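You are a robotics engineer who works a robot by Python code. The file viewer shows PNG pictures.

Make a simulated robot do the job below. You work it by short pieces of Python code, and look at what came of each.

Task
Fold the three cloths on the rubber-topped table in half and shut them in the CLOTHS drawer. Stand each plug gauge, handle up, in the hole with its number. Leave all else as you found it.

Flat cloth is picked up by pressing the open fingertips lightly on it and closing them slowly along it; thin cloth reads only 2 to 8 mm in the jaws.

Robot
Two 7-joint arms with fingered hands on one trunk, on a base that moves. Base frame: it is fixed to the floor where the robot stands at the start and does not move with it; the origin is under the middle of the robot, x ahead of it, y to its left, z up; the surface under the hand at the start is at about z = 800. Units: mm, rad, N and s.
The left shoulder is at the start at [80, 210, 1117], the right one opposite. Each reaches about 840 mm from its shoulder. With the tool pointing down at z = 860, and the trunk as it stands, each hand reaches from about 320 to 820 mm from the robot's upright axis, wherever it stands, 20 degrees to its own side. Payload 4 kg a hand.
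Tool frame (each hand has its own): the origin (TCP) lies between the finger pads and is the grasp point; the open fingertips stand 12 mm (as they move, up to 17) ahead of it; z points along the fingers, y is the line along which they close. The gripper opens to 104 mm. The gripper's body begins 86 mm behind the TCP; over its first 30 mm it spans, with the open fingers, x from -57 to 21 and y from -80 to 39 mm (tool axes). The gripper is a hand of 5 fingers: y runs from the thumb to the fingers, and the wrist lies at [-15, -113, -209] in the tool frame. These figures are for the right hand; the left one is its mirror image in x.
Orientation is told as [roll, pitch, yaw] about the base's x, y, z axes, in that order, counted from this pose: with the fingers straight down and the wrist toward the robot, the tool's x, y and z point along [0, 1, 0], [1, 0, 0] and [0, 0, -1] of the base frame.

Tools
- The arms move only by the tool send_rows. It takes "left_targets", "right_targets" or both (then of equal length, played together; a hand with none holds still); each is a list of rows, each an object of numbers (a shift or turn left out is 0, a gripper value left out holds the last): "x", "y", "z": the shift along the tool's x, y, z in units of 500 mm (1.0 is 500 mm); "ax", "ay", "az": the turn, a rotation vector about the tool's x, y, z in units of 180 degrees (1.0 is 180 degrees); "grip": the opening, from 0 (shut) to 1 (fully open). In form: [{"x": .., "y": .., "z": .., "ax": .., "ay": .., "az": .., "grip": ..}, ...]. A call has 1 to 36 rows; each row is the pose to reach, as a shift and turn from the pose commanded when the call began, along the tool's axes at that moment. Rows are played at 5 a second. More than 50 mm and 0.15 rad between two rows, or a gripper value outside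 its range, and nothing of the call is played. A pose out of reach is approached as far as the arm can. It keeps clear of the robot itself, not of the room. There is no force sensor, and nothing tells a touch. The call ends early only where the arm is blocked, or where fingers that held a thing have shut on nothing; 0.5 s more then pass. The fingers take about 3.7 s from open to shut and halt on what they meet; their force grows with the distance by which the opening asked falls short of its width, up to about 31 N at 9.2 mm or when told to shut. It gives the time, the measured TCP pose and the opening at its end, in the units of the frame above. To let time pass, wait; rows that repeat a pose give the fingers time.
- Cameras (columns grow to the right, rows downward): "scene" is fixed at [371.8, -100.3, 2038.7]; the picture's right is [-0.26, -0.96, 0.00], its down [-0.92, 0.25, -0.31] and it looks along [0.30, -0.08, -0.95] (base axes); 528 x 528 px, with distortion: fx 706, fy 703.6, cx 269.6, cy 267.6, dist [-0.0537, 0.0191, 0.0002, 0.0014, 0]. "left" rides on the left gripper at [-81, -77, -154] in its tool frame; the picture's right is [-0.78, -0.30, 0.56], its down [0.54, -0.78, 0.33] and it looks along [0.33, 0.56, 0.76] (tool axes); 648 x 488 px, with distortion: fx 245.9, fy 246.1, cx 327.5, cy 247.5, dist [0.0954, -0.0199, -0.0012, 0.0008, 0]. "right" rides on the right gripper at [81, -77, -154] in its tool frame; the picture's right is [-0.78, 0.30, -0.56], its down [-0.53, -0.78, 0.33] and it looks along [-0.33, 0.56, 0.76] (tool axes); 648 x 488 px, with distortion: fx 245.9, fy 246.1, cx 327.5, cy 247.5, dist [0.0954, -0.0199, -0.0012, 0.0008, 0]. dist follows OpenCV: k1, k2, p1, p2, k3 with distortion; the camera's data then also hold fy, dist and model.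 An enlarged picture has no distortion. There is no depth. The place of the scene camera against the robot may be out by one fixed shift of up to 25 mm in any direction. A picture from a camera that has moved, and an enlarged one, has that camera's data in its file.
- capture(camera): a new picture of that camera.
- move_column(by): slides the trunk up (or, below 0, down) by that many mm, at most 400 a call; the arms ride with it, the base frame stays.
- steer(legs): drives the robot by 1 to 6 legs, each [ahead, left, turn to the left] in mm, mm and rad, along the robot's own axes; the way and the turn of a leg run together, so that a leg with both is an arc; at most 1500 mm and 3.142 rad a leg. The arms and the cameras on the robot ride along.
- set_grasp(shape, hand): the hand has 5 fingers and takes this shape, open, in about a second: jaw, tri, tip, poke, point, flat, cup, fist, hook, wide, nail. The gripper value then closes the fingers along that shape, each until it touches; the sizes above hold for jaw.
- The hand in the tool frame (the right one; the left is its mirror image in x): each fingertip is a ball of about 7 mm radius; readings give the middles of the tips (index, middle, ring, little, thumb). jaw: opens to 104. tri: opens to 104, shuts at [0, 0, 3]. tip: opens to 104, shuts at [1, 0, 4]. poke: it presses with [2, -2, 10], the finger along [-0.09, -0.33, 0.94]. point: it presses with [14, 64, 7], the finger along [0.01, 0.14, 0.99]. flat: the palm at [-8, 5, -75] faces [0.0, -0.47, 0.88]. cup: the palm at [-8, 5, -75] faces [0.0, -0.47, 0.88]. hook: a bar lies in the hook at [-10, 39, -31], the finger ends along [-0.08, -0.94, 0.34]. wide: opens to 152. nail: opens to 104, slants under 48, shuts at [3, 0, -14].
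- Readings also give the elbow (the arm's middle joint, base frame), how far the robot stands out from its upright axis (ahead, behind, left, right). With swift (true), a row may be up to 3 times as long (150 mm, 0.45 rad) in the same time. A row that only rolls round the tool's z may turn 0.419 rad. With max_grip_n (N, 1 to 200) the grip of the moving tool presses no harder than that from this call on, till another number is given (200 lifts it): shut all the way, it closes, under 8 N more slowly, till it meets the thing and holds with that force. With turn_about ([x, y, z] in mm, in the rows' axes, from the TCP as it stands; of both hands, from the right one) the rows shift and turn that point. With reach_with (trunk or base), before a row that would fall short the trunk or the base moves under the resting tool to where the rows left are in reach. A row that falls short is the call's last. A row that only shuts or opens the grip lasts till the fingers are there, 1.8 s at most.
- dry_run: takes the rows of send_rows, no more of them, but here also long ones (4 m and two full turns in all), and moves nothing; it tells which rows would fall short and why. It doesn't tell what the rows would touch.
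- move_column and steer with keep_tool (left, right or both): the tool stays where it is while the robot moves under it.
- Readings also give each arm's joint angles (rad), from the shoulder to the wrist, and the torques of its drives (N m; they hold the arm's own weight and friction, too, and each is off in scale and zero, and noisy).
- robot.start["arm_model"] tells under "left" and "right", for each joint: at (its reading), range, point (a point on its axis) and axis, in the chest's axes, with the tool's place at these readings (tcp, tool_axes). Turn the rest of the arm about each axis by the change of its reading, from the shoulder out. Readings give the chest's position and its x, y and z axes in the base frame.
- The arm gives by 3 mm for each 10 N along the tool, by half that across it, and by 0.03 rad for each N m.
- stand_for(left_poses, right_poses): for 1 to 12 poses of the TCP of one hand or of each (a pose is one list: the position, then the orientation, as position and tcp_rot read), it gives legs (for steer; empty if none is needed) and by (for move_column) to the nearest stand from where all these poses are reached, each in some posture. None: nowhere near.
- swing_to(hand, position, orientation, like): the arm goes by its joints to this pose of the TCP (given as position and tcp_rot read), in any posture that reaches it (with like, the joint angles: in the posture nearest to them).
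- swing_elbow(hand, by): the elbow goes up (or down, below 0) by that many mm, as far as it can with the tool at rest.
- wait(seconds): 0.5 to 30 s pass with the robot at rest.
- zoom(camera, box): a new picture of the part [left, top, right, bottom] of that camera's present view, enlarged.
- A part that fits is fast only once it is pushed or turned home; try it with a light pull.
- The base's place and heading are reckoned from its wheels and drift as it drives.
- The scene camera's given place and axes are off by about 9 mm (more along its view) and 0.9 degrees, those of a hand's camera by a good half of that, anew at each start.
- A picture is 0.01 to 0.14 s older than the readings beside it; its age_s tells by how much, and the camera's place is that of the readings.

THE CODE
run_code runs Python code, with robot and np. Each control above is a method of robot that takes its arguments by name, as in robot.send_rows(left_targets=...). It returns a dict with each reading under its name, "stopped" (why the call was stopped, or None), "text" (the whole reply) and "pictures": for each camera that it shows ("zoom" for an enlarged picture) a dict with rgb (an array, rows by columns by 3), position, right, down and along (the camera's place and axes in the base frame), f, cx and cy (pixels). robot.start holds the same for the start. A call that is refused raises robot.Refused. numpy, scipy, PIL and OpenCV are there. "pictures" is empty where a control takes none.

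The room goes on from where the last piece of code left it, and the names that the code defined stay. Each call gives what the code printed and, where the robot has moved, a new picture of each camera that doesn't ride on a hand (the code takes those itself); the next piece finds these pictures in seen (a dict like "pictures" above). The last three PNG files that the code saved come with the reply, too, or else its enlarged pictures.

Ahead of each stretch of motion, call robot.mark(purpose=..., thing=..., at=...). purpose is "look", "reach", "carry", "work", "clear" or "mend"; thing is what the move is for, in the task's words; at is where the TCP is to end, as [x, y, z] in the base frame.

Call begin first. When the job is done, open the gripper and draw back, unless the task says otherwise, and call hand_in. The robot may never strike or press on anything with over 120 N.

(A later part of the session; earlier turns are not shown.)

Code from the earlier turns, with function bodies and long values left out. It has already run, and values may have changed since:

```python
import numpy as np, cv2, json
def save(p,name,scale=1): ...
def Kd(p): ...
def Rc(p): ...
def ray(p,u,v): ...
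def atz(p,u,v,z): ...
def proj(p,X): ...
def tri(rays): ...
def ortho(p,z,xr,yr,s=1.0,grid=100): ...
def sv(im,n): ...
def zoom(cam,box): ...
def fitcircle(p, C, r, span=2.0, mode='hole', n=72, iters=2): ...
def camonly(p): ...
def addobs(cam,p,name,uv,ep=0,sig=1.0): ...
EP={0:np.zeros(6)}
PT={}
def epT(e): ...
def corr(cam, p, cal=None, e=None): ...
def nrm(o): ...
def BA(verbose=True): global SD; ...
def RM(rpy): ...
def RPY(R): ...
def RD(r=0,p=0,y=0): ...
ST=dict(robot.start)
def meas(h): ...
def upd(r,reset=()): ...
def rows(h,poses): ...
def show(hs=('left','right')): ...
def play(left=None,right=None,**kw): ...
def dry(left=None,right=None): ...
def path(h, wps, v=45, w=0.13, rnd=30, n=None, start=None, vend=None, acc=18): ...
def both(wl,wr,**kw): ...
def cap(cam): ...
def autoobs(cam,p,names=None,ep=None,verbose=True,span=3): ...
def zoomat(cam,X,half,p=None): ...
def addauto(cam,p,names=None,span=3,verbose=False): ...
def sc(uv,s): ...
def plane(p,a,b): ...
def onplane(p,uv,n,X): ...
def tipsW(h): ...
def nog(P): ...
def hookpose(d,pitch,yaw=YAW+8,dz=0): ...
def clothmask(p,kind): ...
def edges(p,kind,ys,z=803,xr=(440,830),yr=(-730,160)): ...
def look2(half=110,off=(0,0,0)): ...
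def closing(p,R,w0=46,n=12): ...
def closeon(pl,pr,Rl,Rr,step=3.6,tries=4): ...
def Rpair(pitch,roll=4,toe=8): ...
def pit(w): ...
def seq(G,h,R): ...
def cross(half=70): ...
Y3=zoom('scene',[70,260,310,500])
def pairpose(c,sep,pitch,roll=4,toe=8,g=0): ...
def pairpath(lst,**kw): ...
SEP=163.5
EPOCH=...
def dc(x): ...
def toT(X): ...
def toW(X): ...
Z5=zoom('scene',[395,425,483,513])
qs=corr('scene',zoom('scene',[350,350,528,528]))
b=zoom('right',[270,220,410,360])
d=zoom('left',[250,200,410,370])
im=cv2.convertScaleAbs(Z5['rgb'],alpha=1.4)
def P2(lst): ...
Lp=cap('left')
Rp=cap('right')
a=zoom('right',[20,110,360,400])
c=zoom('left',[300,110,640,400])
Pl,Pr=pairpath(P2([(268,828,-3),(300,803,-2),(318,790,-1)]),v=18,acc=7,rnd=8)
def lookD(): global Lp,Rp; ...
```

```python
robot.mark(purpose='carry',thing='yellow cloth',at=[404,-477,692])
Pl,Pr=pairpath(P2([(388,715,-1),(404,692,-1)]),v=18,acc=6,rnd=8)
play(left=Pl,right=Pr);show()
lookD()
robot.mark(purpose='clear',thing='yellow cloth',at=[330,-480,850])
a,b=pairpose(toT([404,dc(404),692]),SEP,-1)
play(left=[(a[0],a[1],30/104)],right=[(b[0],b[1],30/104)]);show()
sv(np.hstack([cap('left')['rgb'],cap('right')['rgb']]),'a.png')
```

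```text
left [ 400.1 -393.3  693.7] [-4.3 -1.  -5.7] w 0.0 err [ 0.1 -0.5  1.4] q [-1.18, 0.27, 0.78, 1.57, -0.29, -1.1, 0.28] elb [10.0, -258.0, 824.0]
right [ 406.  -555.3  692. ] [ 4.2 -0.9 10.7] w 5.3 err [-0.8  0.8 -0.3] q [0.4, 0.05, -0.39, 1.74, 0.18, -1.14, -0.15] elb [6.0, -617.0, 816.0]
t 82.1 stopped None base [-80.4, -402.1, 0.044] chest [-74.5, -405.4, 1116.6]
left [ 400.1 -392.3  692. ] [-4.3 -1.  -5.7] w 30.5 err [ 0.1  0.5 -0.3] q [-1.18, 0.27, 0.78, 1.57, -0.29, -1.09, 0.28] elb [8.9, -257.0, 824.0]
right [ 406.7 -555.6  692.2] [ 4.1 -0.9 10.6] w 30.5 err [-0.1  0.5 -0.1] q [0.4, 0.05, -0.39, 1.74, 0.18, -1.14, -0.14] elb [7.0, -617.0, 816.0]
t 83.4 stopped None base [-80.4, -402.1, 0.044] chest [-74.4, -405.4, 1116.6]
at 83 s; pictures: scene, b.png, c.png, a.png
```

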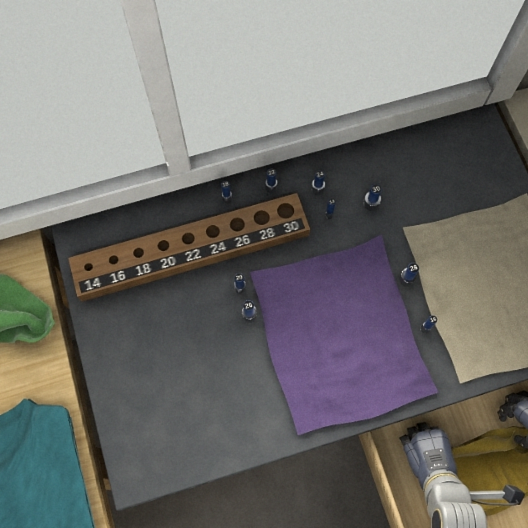

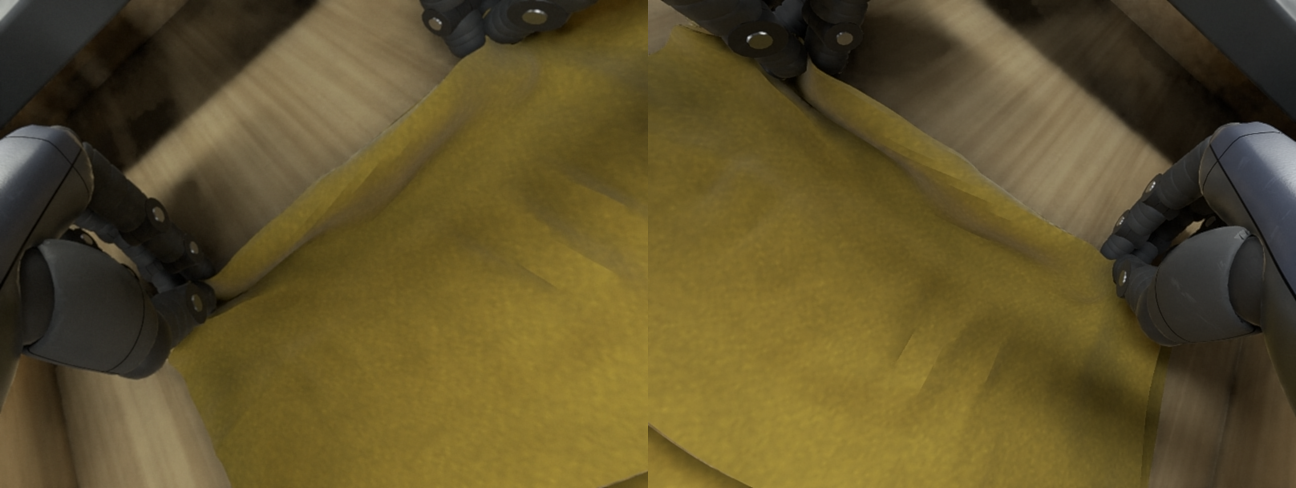

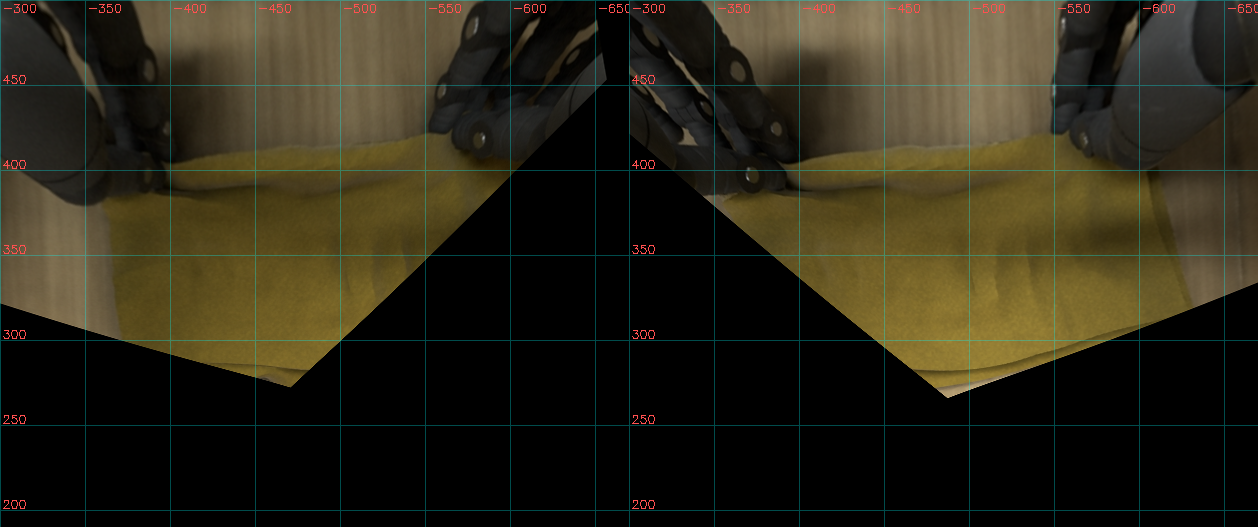

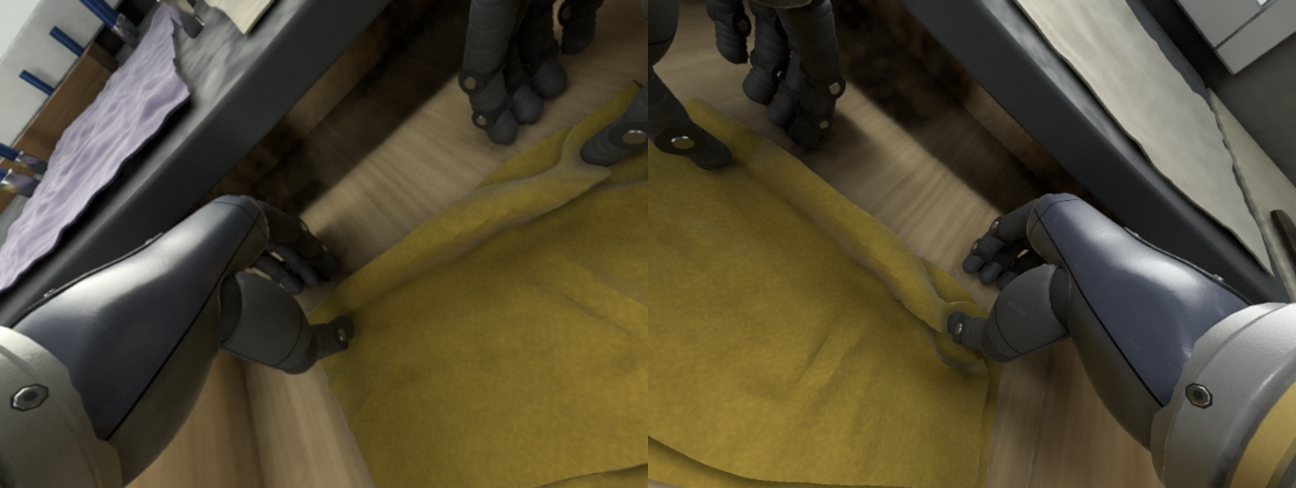

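```python
def P3(lst): return [(toT([x,dc(x),z]),SEP,p,4,8,w/104) for x,z,p,w in lst]
Pl,Pr=pairpath(P3([(402,722,-1,30),(360,770,-1,36),(300,830,-1,44)]),v=30,acc=10,rnd=12)
play(left=Pl,right=Pr);show()
Lp=cap('left');Rp=cap('right')
a=zoom('right',[60,110,380,400]);c=zoom('left',[270,110,590,400]);sv(np.hstack([c['rgb'],a['rgb']]),'b.png')
sv(np.hstack([ortho(corr('left',c,e=EP[EPOCH]),675,(220,480),(-670,-320),1.9,50),ortho(corr('right',a,e=EP[EPOCH]),675,(220,480),(-670,-320),1.9,50)]),'c.png')
save(zoom('scene',[378,378,528,528]),'a.png',1.5)
```

```text
left [ 296.3 -396.6  830.7] [-4.3 -1.1 -5.6] w 42.8 err [0.3 1.  0.5] q [-1.38, 0.25, 0.69, 2.11, -0.41, -1.65, 0.36] elb [-4.0, -253.0, 823.0]
right [ 302.9 -560.3  830.9] [ 4.2 -0.9 10.5] w 43.4 err [0.1 0.7 0.7] q [0.41, -0.02, -0.36, 2.34, 0.17, -1.68, -0.09] elb [-13.0, -609.0, 818.0]
t 85.7 stopped None base [-80.4, -402.1, 0.044] chest [-75.0, -405.4, 1117.0]
at 86 s; pictures: scene, b.png, c.png, a.png
```

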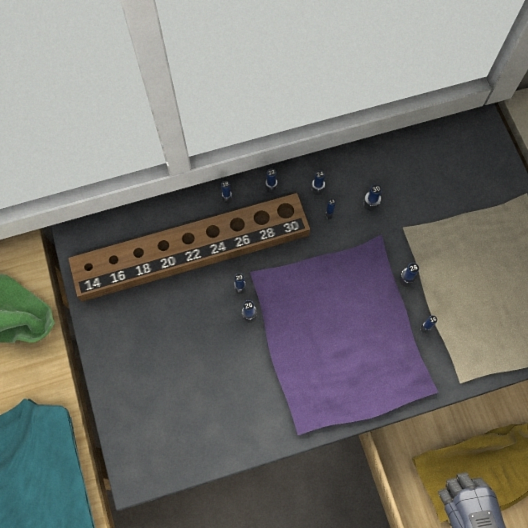

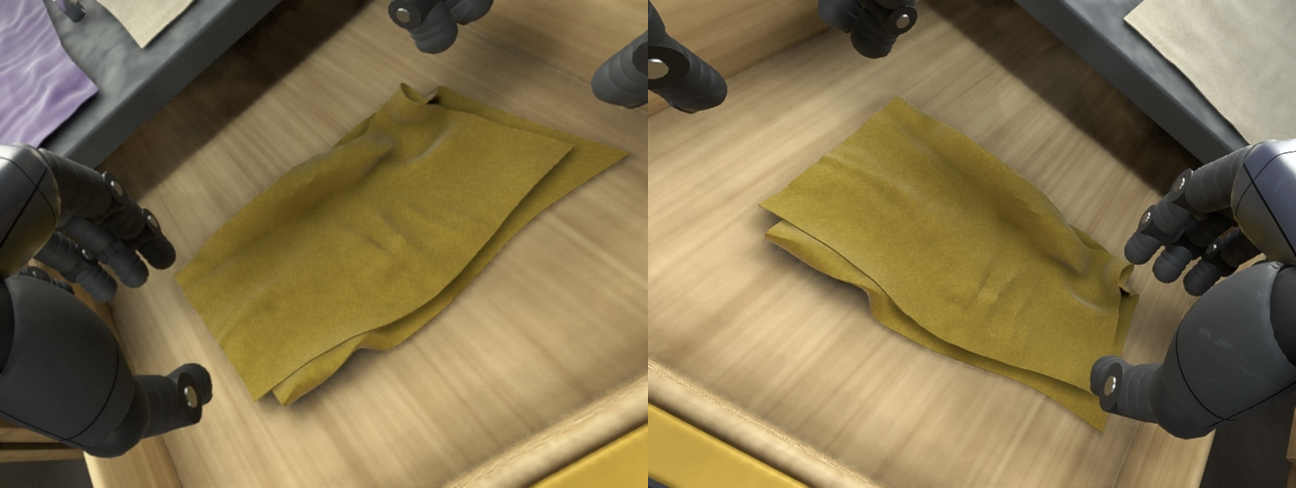

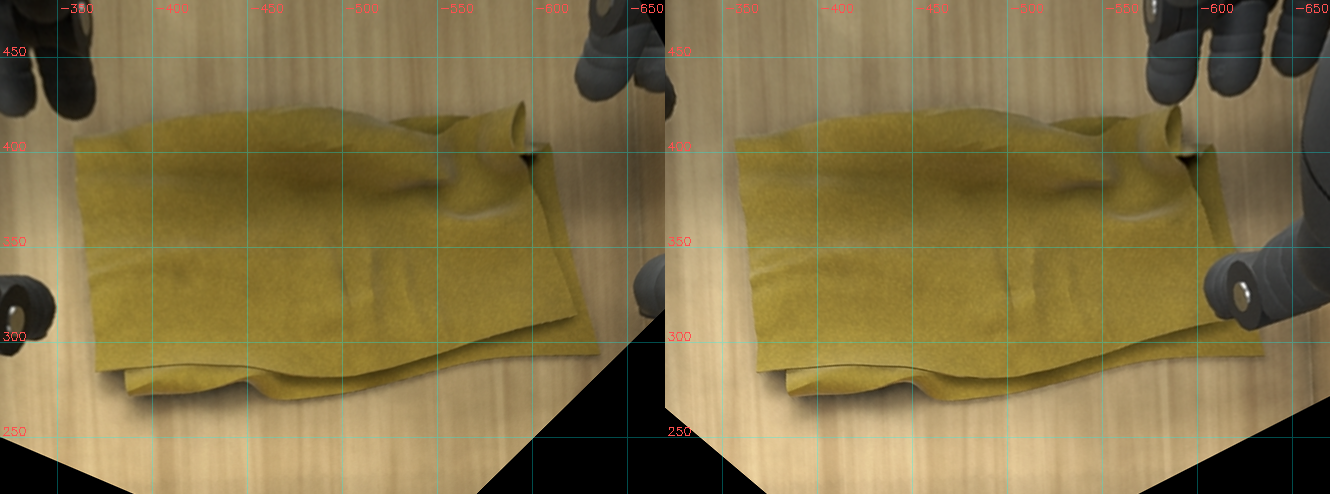

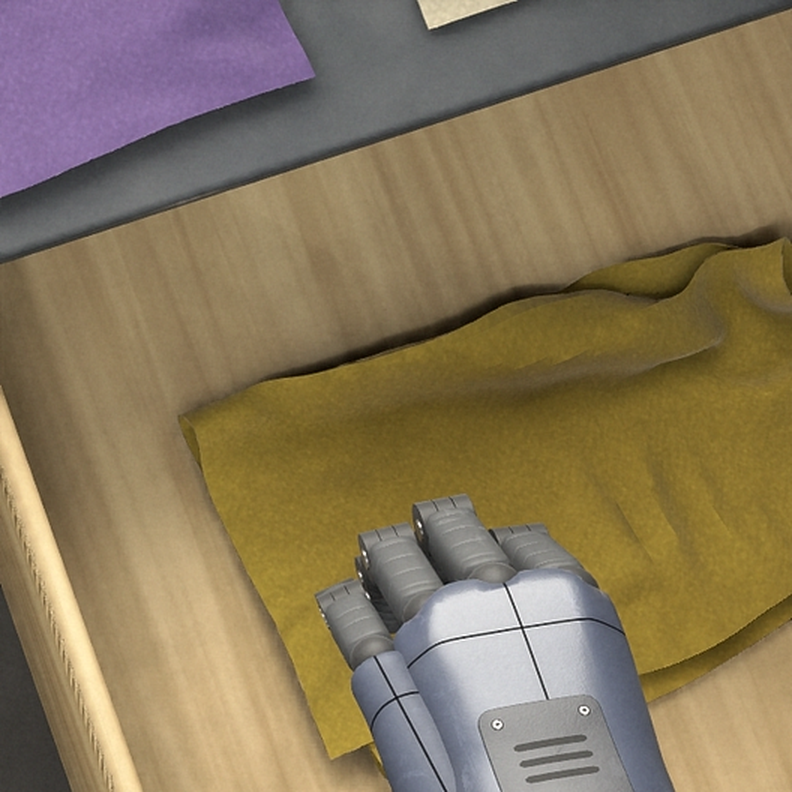

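```python
S3=seen['scene'];zp=zoom('scene',[235,220,455,440])
m,o=edges(corr('scene',zp),'p',(-165,-198,-240,-280,-320,-359,-400));print({a:tuple(map(float,b)) for a,b in o.items()})
print({k:PT[k].round(0).tolist() for k in ('g26','g20','g28','g16')})
W0=60;SEP=162;CP=np.array([638,-277.5,0])
def PP(c,p,w,sep=None): return (toT(c),sep or SEP,p,4,8,w/104)
robot.mark(purpose='reach',thing='purple cloth',at=[638,-277,809])
Pl,Pr=pairpath([PP([400,-400,905],-1,55),PP([600,-280,905],-1,W0),PP(CP+[0,0,870],-1,W0),PP(CP+[0,0,835],-1,W0)],v=42,acc=12,rnd=30)
print(len(Pl),dry(left=Pl+[pairpose(*PP(CP+[0,0,808],-1,W0))[0]],right=Pr+[pairpose(*PP(CP+[0,0,808],-1,W0))[1]])['text'])
```

```text
{-165: (487.0, 788.0, 637.5), -198: (488.0, 785.0, 636.5), -240: (485.0, 784.0, 634.5), -280: (482.0, 786.0, 634.0), -320: (485.0, 785.0, 635.0), -359: (490.0, 787.0, 638.5), -400: (493.0, 795.0, 644.0)}
{'g26': [709.0, -134.0, 866.0], 'g20': [762.0, -131.0, 866.0], 'g28': [702.0, -426.0, 866.0], 'g16': [606.0, -428.0, 866.0]}
14 every row is in reach
left fingertips at the last pose, as now bent (base frame): [[662.0, -201.0, 805.0], [664.0, -184.0, 804.0], [665.0, -167.0, 806.0], [669.0, -151.0, 818.0], [605.0, -189.0, 805.0]]
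right fingertips at the last pose, as now bent (base frame): [[668.0, -342.0, 805.0], [671.0, -358.0, 804.0], [675.0, -375.0, 807.0], [678.0, -390.0, 818.0], [611.0, -358.0, 805.0]]
at 86 s; pictures: scene, 198_zoom.png
```

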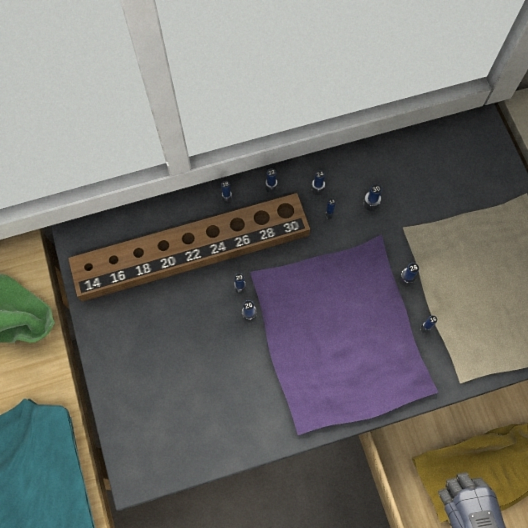

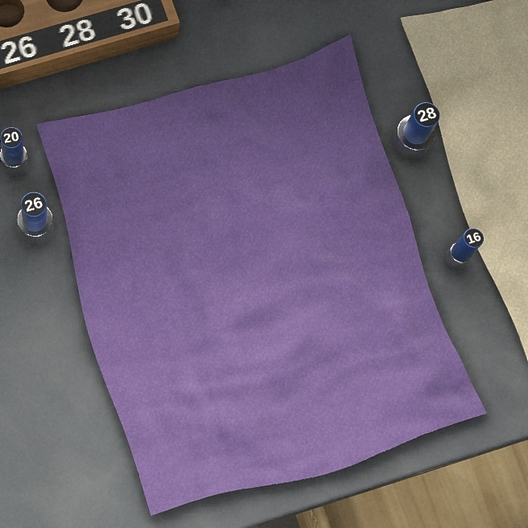

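```python
Pl,Pr=pairpath([PP([400,-400,905],-1,55),PP([610,-280,905],-1,W0),PP(CP+[0,0,850],-1,W0)],v=42,acc=12,rnd=25)
play(left=Pl,right=Pr);show();print(np.array([toW(x) for x in tipsW('left')]),np.array([toW(x) for x in tipsW('right')]))
save(zoom('scene',[205,220,465,480]),'a.png',1.6)
Lp=cap('left');Rp=cap('right');sv(np.hstack([Lp['rgb'],Rp['rgb']]),'b.png')
```

```text
left [ 633.8 -191.1  850.4] [-4.4 -1.  -5.7] w 58.5 err [0.7 1.5 0.2] q [-0.25, 1.12, 0.74, 0.87, -0.32, -1.23, -0.44] elb [249.0, -259.0, 974.0]
right [ 640.5 -353.   850.4] [ 3.8 -1.  10.6] w 58.8 err [0.6 1.4 0.2] q [-0.2, 1.17, -0.44, 0.64, 0.24, -1.11, 0.37] elb [276.0, -552.0, 984.0]
t 89.0 stopped None base [-80.4, -402.1, 0.044] chest [-72.2, -404.4, 1116.9]
[[ 672.  -205.4  847.8]
 [ 674.3 -188.3  846.5]
 [ 675.8 -171.8  847.5]
 [ 680.1 -156.2  859. ]
 [ 599.  -192.1  845.7]] [[ 676.7 -343.4  847.1]
 [ 679.8 -361.1  846.1]
 [ 683.6 -378.3  848.7]
 [ 688.4 -392.1  859.5]
 [ 605.4 -363.2  846.4]]
at 89 s; pictures: scene, a.png, b.png
```

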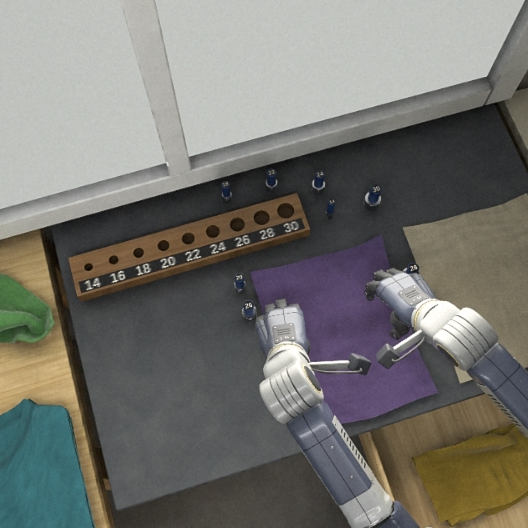

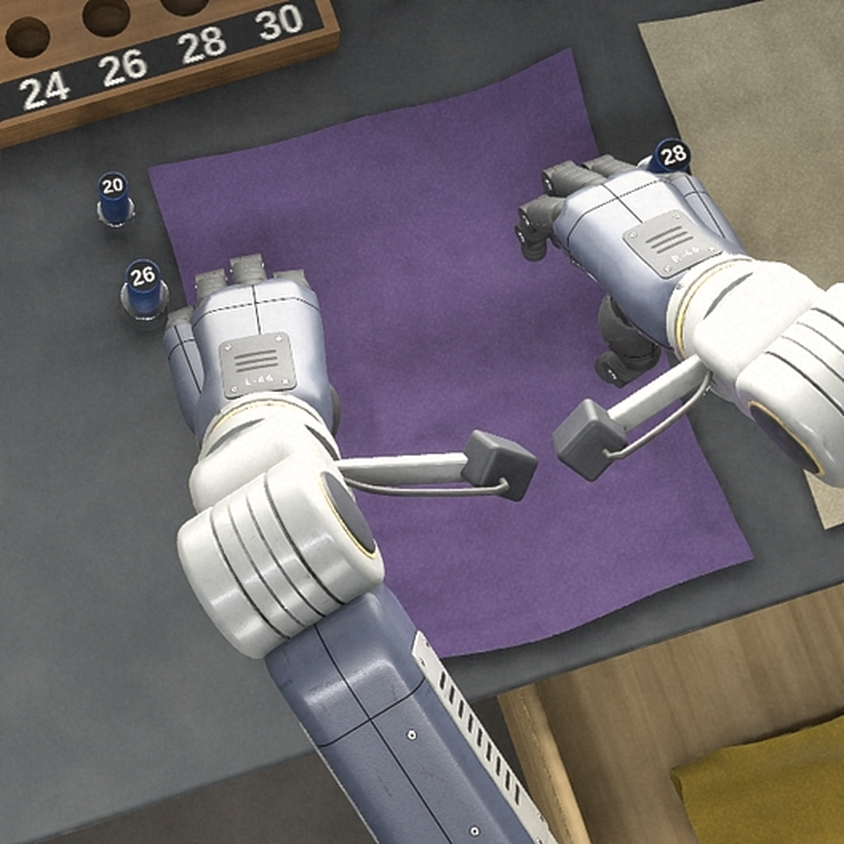

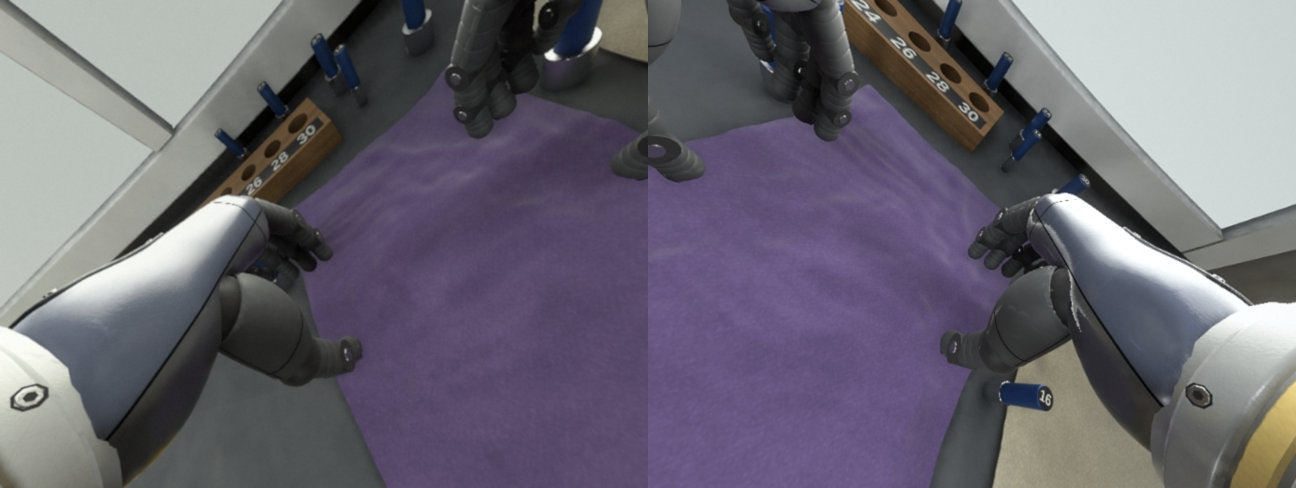

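```python
def pinch(C,W0,zp=809,n=14):
    seq=[PP(C+[0,0,z],-0.4,W0) for z in (840,828,818,812,zp,zp)]
    pp=[pairpose(*a) for a in seq];play(left=[a[0] for a in pp],right=[a[1] for a in pp]);show();print(tipsW('left')[:,2],tipsW('right')[:,2])
    ws=np.linspace(W0,0,n+1)[1:].tolist()+[0,0]
    seq=[PP(C+[0,0,zp-0.6*min(1,(W0-w)/30)+0.02*i],-0.4-4*(1-w/W0)**2,w) for i,w in enumerate(ws)]
    pp=[pairpose(*a) for a in seq]
    for t in range(3):
        r=play(left=[a[0] for a in pp],right=[a[1] for a in pp])
        if not r['stopped']: break
        w=min(ST['left_grip_width'],ST['right_grip_width']);pp=[a for a in pp if a[0][2]*104<max(w-1,0.1)]
    show();print(ST['left_fingertips'],ST['right_fingertips'])
robot.mark(purpose='work',thing='purple cloth',at=[638,-277,809])
pinch(CP,W0)
sv(np.vstack([cross(110),look2(110)]),'a.png');Zp=zoom('scene',[205,220,465,480]);save(Zp,'b.png',1.6)
```

```text
left [ 634.1 -191.3  812.5] [-4.3 -0.7 -5.6] w 58.8 err [1.  1.3 3.3] q [-0.24, 1.08, 0.74, 0.81, -0.3, -1.14, -0.45] elb [243.0, -254.0, 962.0]
right [ 641.  -353.6  812.8] [ 4.  -0.8 10.5] w 59.1 err [1.1 0.8 3.6] q [-0.22, 1.14, -0.43, 0.57, 0.23, -1.01, 0.37] elb [271.0, -551.0, 975.0]
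t 90.6 stopped None base [-80.4, -402.1, 0.044] chest [-73.8, -404.9, 1117.0]
[809.9 808.6 809.7 821.3 808.8] [809.7 808.9 811.1 821.9 809.4]
left [ 633.8 -191.3  810.9] [-4.1 -4.6 -5.5] w 4.8 err [0.7 1.3 2. ] q [-0.27, 1.02, 0.76, 0.89, -0.25, -1.1, -0.49] elb [232.0, -260.0, 948.0]
right [ 640.  -350.7  811.7] [ 3.9 -4.8 10.6] w 2.2 err [0.1 3.7 2.8] q [-0.2, 1.07, -0.45, 0.68, 0.19, -0.98, 0.41] elb [262.0, -558.0, 957.0]
t 94.6 stopped None base [-80.4, -402.0, 0.045] chest [-73.5, -404.4, 1117.0]
[[-6.9, 9.6, 3.8], [10.9, 9.0, 3.2], [27.5, 5.3, 1.0], [42.6, 5.5, -11.4], [0.8, 2.4, -2.0]] [[5.8, 5.4, 4.2], [-12.7, 7.9, 3.4], [-28.6, 2.7, 0.9], [-42.0, 5.4, -12.1], [-0.5, -0.4, -1.1]]
at 95 s; pictures: scene, a.png, b.png
```

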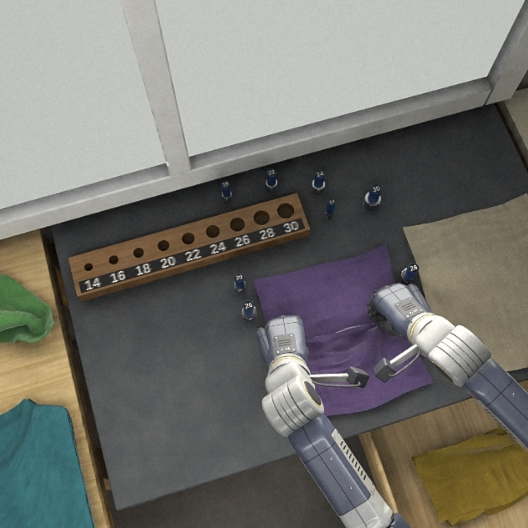

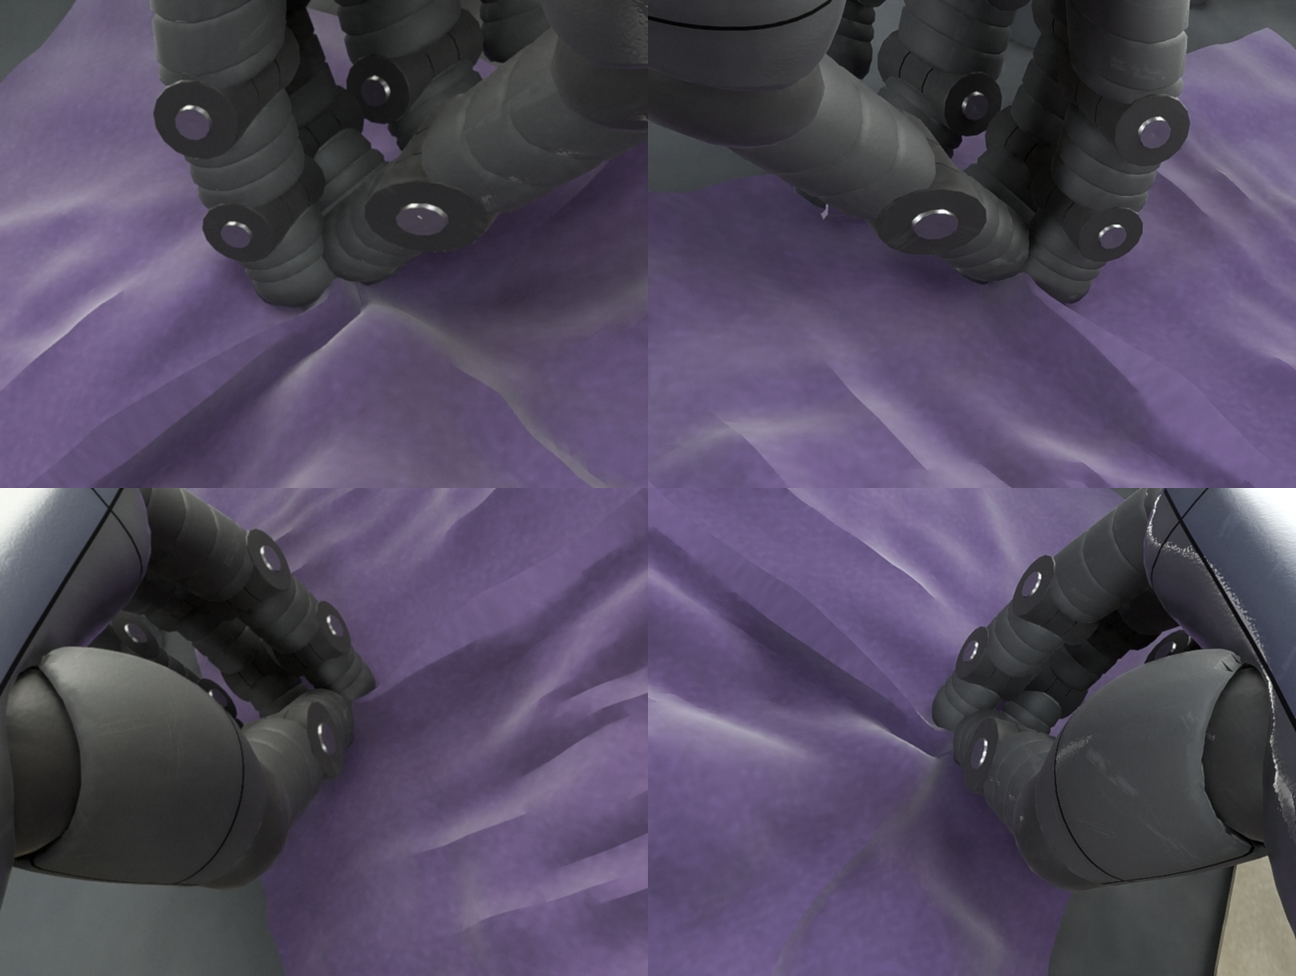

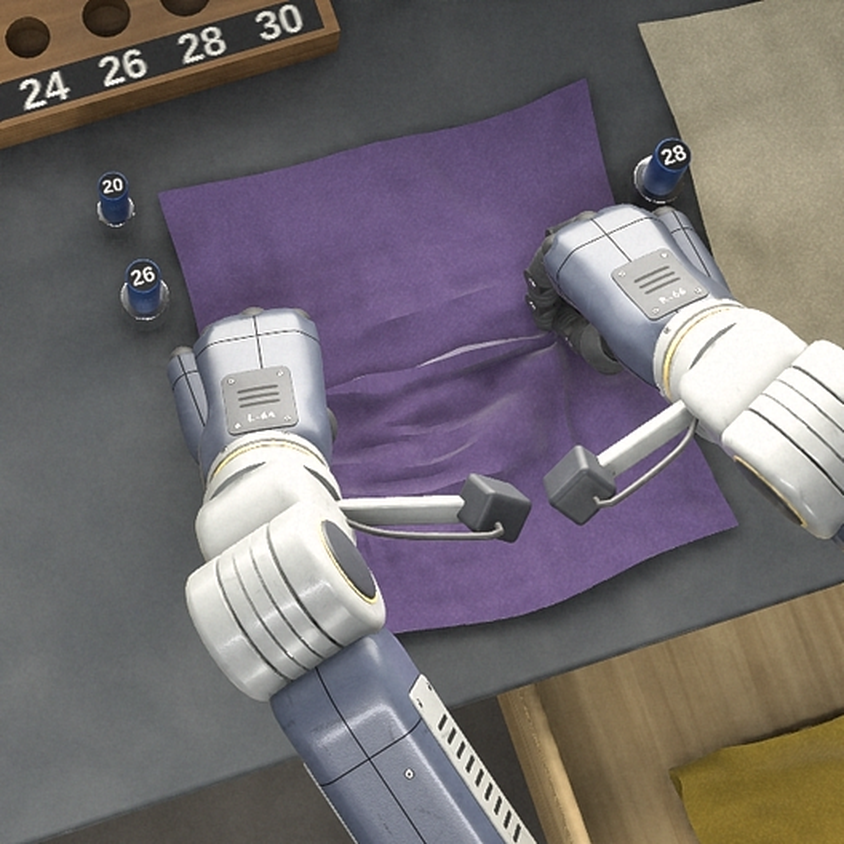

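```python
robot.mark(purpose='work',thing='purple cloth',at=[630,-277,990])
pp=[pairpose(*PP(CP+[0,0,z],-4.4,0)) for z in (814,822,833,845,855)]
play(left=[a[0] for a in pp],right=[a[1] for a in pp]);show();print(ST['left_fingertips'],ST['right_fingertips'])
sv(np.vstack([cross(110),look2(110)]),'a.png');Zp=zoom('scene',[205,220,465,480]);save(Zp,'b.png',1.6)
```

```text
left [ 633.6 -191.1  855.3] [-4.1 -4.4 -5.5] w 0.6 err [0.5 1.5 0.1] q [-0.27, 1.08, 0.73, 0.95, -0.27, -1.21, -0.46] elb [242.0, -263.0, 963.0]
right [ 640.3 -352.8  855.4] [ 3.8 -4.5 10.5] w 0.0 err [0.4 1.6 0.2] q [-0.18, 1.13, -0.47, 0.74, 0.22, -1.09, 0.41] elb [271.0, -561.0, 972.0]
t 96.2 stopped None base [-80.4, -402.1, 0.044] chest [-72.2, -404.5, 1117.0]
[[-6.9, 9.6, 3.8], [9.6, 6.3, 3.2], [28.3, 2.3, -0.1], [43.4, 3.1, -12.1], [0.7, 2.1, -0.7]] [[6.3, 3.6, 3.9], [-12.6, 7.7, 3.8], [-27.6, -0.5, 1.3], [-43.1, 2.6, -11.7], [-2.0, 2.8, -2.5]]
at 96 s; pictures: scene, a.png, b.png
```

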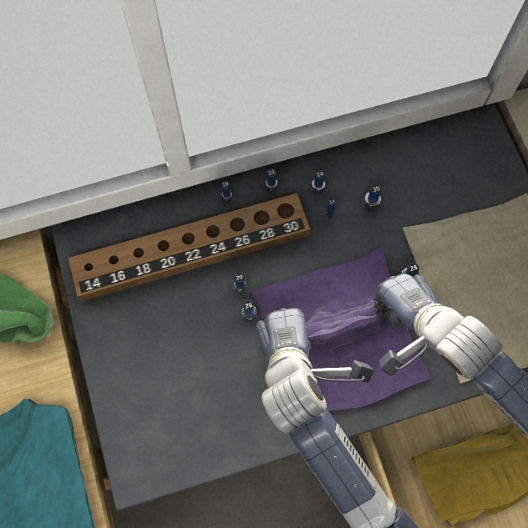

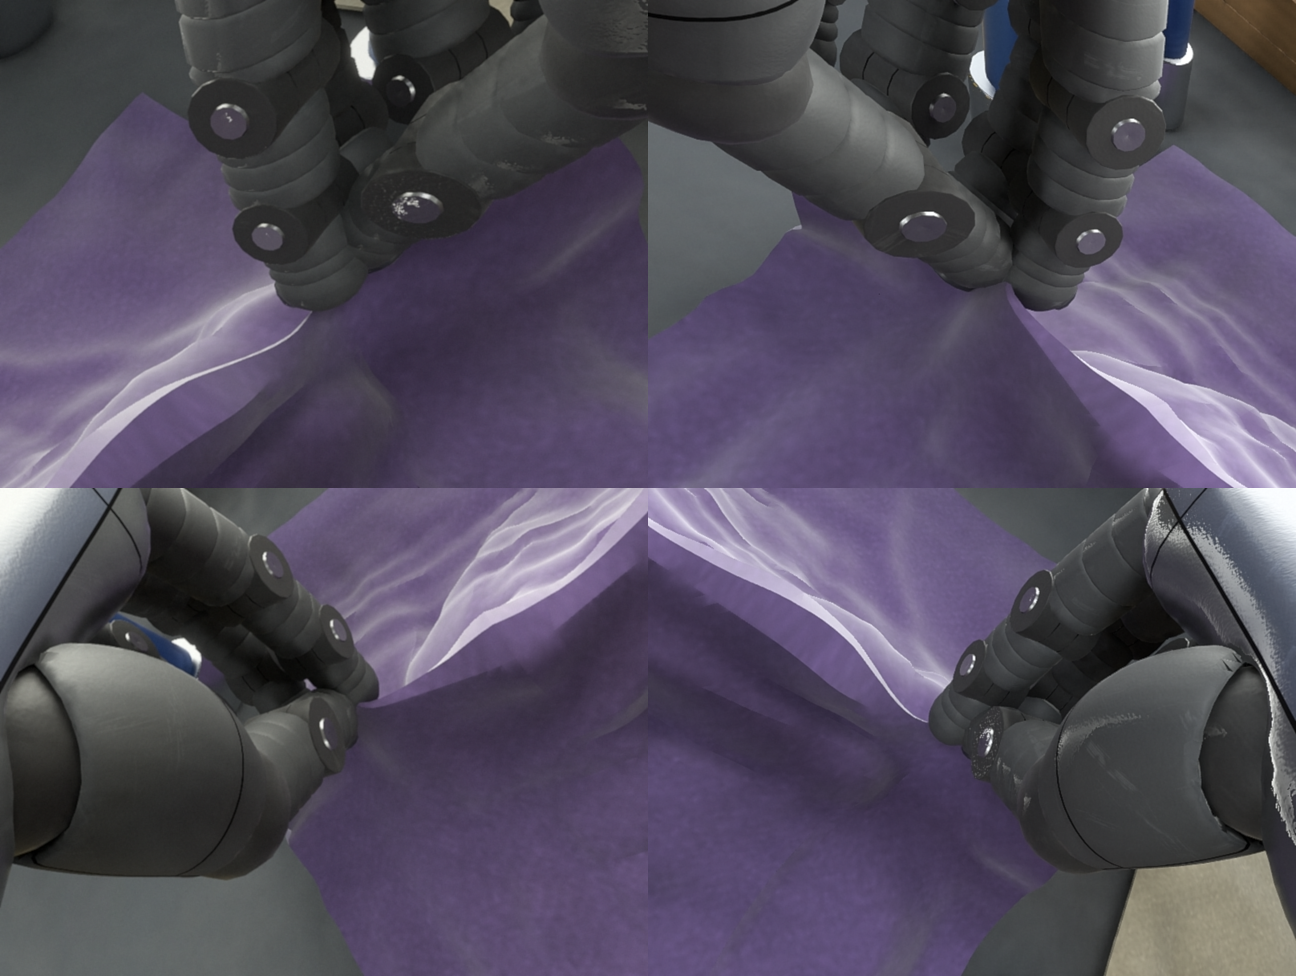

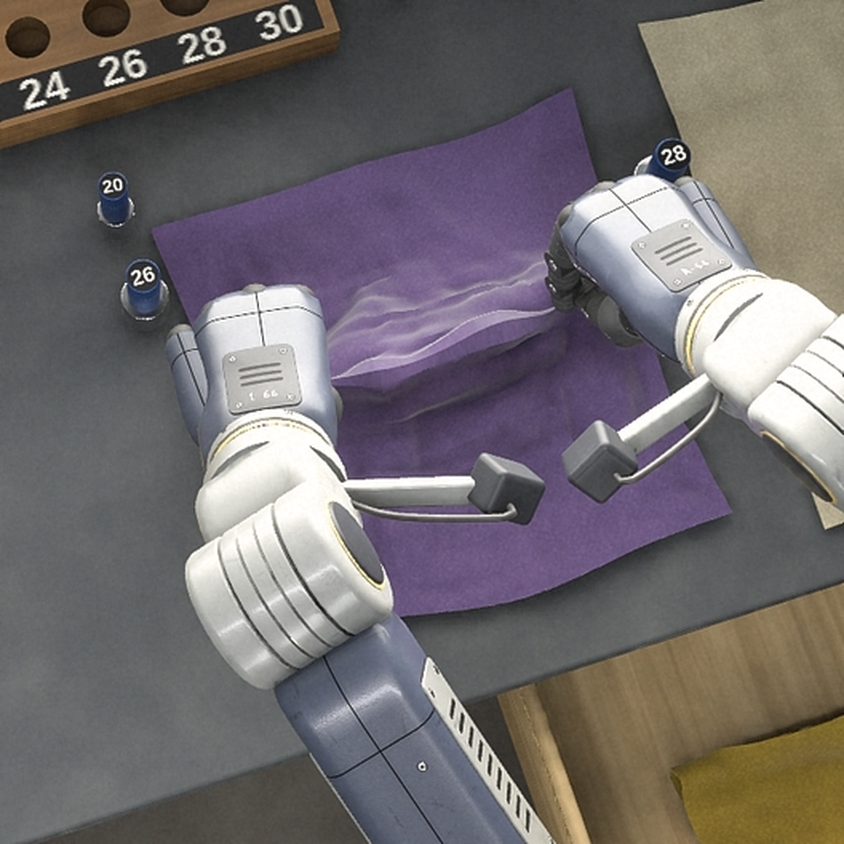

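```python
def edges2(p,kind,ys,z=803,xr=(440,830),yr=(-730,160)):
    im=ortho(p,z,xr,yr,1,0);hsv=cv2.cvtColor(im,cv2.COLOR_RGB2HSV).astype(int);h,s_,v=hsv[...,0],hsv[...,1],hsv[...,2]
    m={'y':(h>17)&(h<32)&(s_>150)&(v>80),'p':(h>125)&(h<150)&(s_>60)&(v>60),'e':(h>12)&(h<32)&(s_>25)&(s_<90)&(v>95)}[kind]
    m=cv2.morphologyEx(m.astype('u1'),cv2.MORPH_OPEN,np.ones((3,3)))>0;out={}
    for y in ys:
        c=np.where(m[:,int(yr[1]-y)])[0]
        if len(c): out[y]=(float(xr[1]-c.max()),float(xr[1]-c.min()),float(xr[1]-(c.max()+c.min())/2))
    return out
print('yellow',edges2(corr('scene',Y3),'y',(110,80,50,15,-20,-50,-80)),'pinch x 620 (left), 633 (right)')
print('purple',edges2(corr('scene',Zp),'p',(-200,-240,-280,-320,-360,-385)),[toW(tipsW(h)[[0,1,4]].mean(0)) for h in ('left','right')])
```

```text
yellow {110: (517.0, 750.0, 633.5), 80: (519.0, 746.0, 632.5), 50: (519.0, 745.0, 632.0), 15: (516.0, 745.0, 630.5), -20: (520.0, 744.0, 632.0), -50: (528.0, 741.0, 634.5), -80: (694.0, 740.0, 717.0)} pinch x 620 (left), 633 (right)
purple {-200: (707.0, 754.0, 730.5), -240: (510.0, 756.0, 633.0), -280: (506.0, 759.0, 632.5), -320: (509.0, 759.0, 634.0), -360: (516.0, 763.0, 639.5), -385: (518.0, 770.0, 644.0)} [array([ 641.7, -194.7,  853.4]), array([ 646.7, -358.6,  853.6])]
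at 96 s; pictures: none, as the robot has not moved
```

```python
robot.mark(purpose='work',thing='purple cloth',at=[630,-281,1020])
Pl,Pr=pairpath([PP([636,-282,920],-4.4,0),PP([630,-282,1020],-4.4,0)],v=24,acc=7,rnd=20)
play(left=Pl,right=Pr);show()
Lp=cap('left');Rp=cap('right');sv(np.hstack([Lp['rgb'],Rp['rgb']]),'a.png');save(zoom('scene',[205,220,465,480]),'b.png',1.3)
Pl,Pr=pairpath([PP([480,-300,1015],-4,0),PP([330,-450,960],-3,0),PP([262,dc(262),900],-3,0),PP([260,dc(260),850],-3,0)],v=34,acc=7,rnd=40)
print(len(Pl),dry(left=Pl,right=Pr)['text'].split('\n')[0])
```

```text
left [ 625.8 -195.4 1020. ] [-4.1 -4.3 -5.6] w 0.6 err [ 0.7  1.7 -0.2] q [-0.26, 1.4, 0.66, 0.96, -0.41, -1.51, -0.39] elb [277.0, -267.0, 1049.0]
right [ 632.2 -357.  1020.8] [ 3.8 -4.5 10.5] w 0.0 err [0.3 1.9 0.6] q [-0.19, 1.42, -0.4, 0.76, 0.27, -1.41, 0.36] elb [300.0, -549.0, 1052.0]
t 98.5 stopped None base [-80.4, -402.1, 0.044] chest [-72.2, -404.5, 1116.4]
20 right hand would fall short: row 16, 17, 18, 19, 20 (row 16: the arm would meet the robot's body; short by 4.0 mm and 0.0 rad; the last pose is in reach with the trunk moved by 50.0 mm; with reach_with the robot looks for a place from which the rows are in reach)
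at 99 s; pictures: scene, a.png, b.png
```

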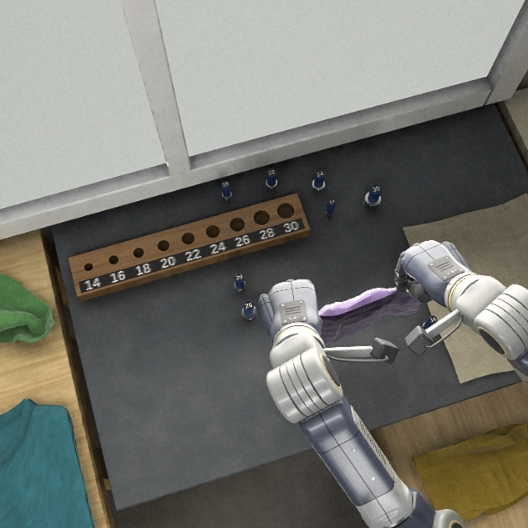

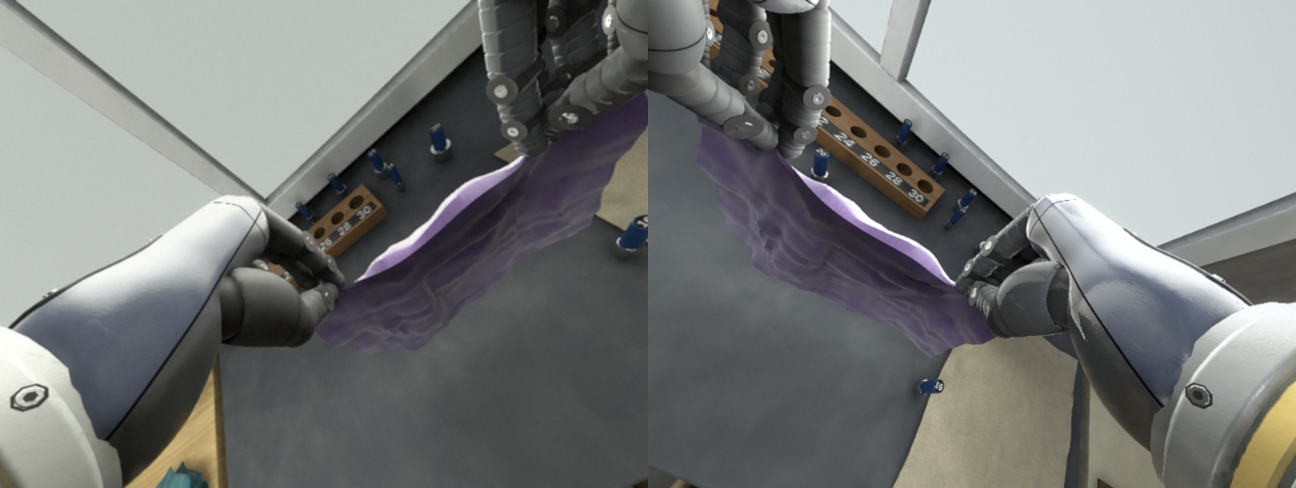

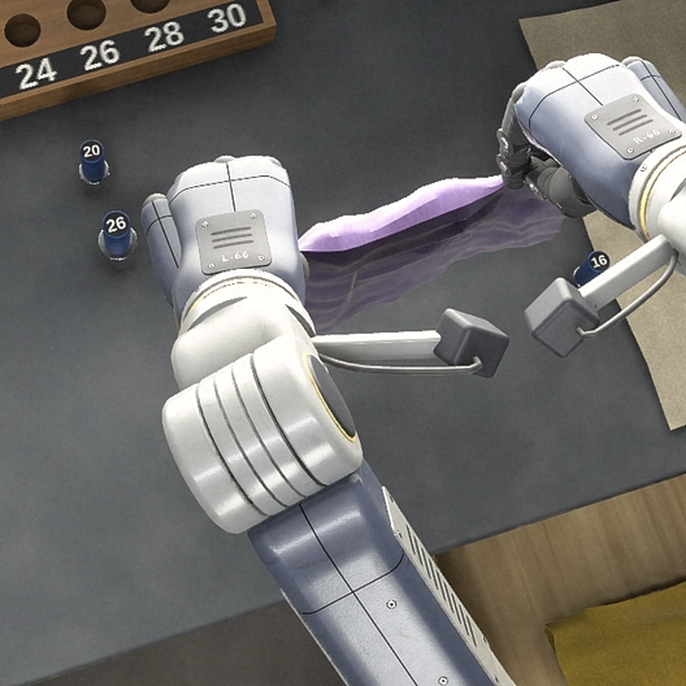

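```python
def D3(x,z,p,w=0): return PP([x,dc(x),z],p,w)
Pl,Pr=pairpath([PP([500,-300,1010],-4,0),PP([390,-450,950],-3,0),D3(320,880,-2),D3(266,848,-1)],v=34,acc=6,rnd=35)
d=dry(left=Pl,right=Pr)['text'].split('\n')[0];print(len(Pl),d)
if d.startswith('every'):
    robot.mark(purpose='carry',thing='purple cloth',at=[410,-477,702])
    play(left=Pl,right=Pr);show()
    sv(np.hstack([cap('left')['rgb'],cap('right')['rgb']]),'a.png')
    Pl,Pr=pairpath([D3(268,828,-2),D3(298,805,-3),D3(318,790,-4)],v=16,acc=6,rnd=8)
    play(left=Pl,right=Pr);show();lookD()
```

```text
20 every row is in reach
left [ 262.2 -398.7  848.3] [-4.  -1.3 -5.6] w 0.6 err [0.2 1.2 0.1] q [-1.44, 0.23, 0.62, 2.21, -0.48, -1.76, 0.43] elb [-8.0, -246.0, 821.0]
right [ 268.6 -560.5  848.8] [ 3.6 -0.8 10.6] w 0.0 err [-0.2  1.3  0.6] q [0.5, -0.08, -0.45, 2.48, 0.14, -1.76, -0.1] elb [-28.0, -601.0, 819.0]
t 104.0 stopped None base [-80.4, -402.1, 0.044] chest [-75.2, -405.3, 1117.1]
left [ 314.  -396.   790.5] [-3.9 -3.8 -5.8] w 0.6 err [-0.   1.5  0.3] q [-1.36, 0.12, 0.67, 2.02, -0.36, -1.45, 0.47] elb [-13.0, -214.0, 817.0]
right [ 320.6 -558.7  790.2] [ 3.8 -3.9 10.2] w 0.0 err [-0.2  0.7 -0. ] q [0.5, -0.16, -0.42, 2.24, 0.14, -1.4, -0.19] elb [-51.0, -589.0, 824.0]
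t 106.5 stopped None base [-80.4, -402.1, 0.044] chest [-75.0, -405.3, 1117.1]
at 107 s; pictures: scene, a.png, b.png, c.png
```

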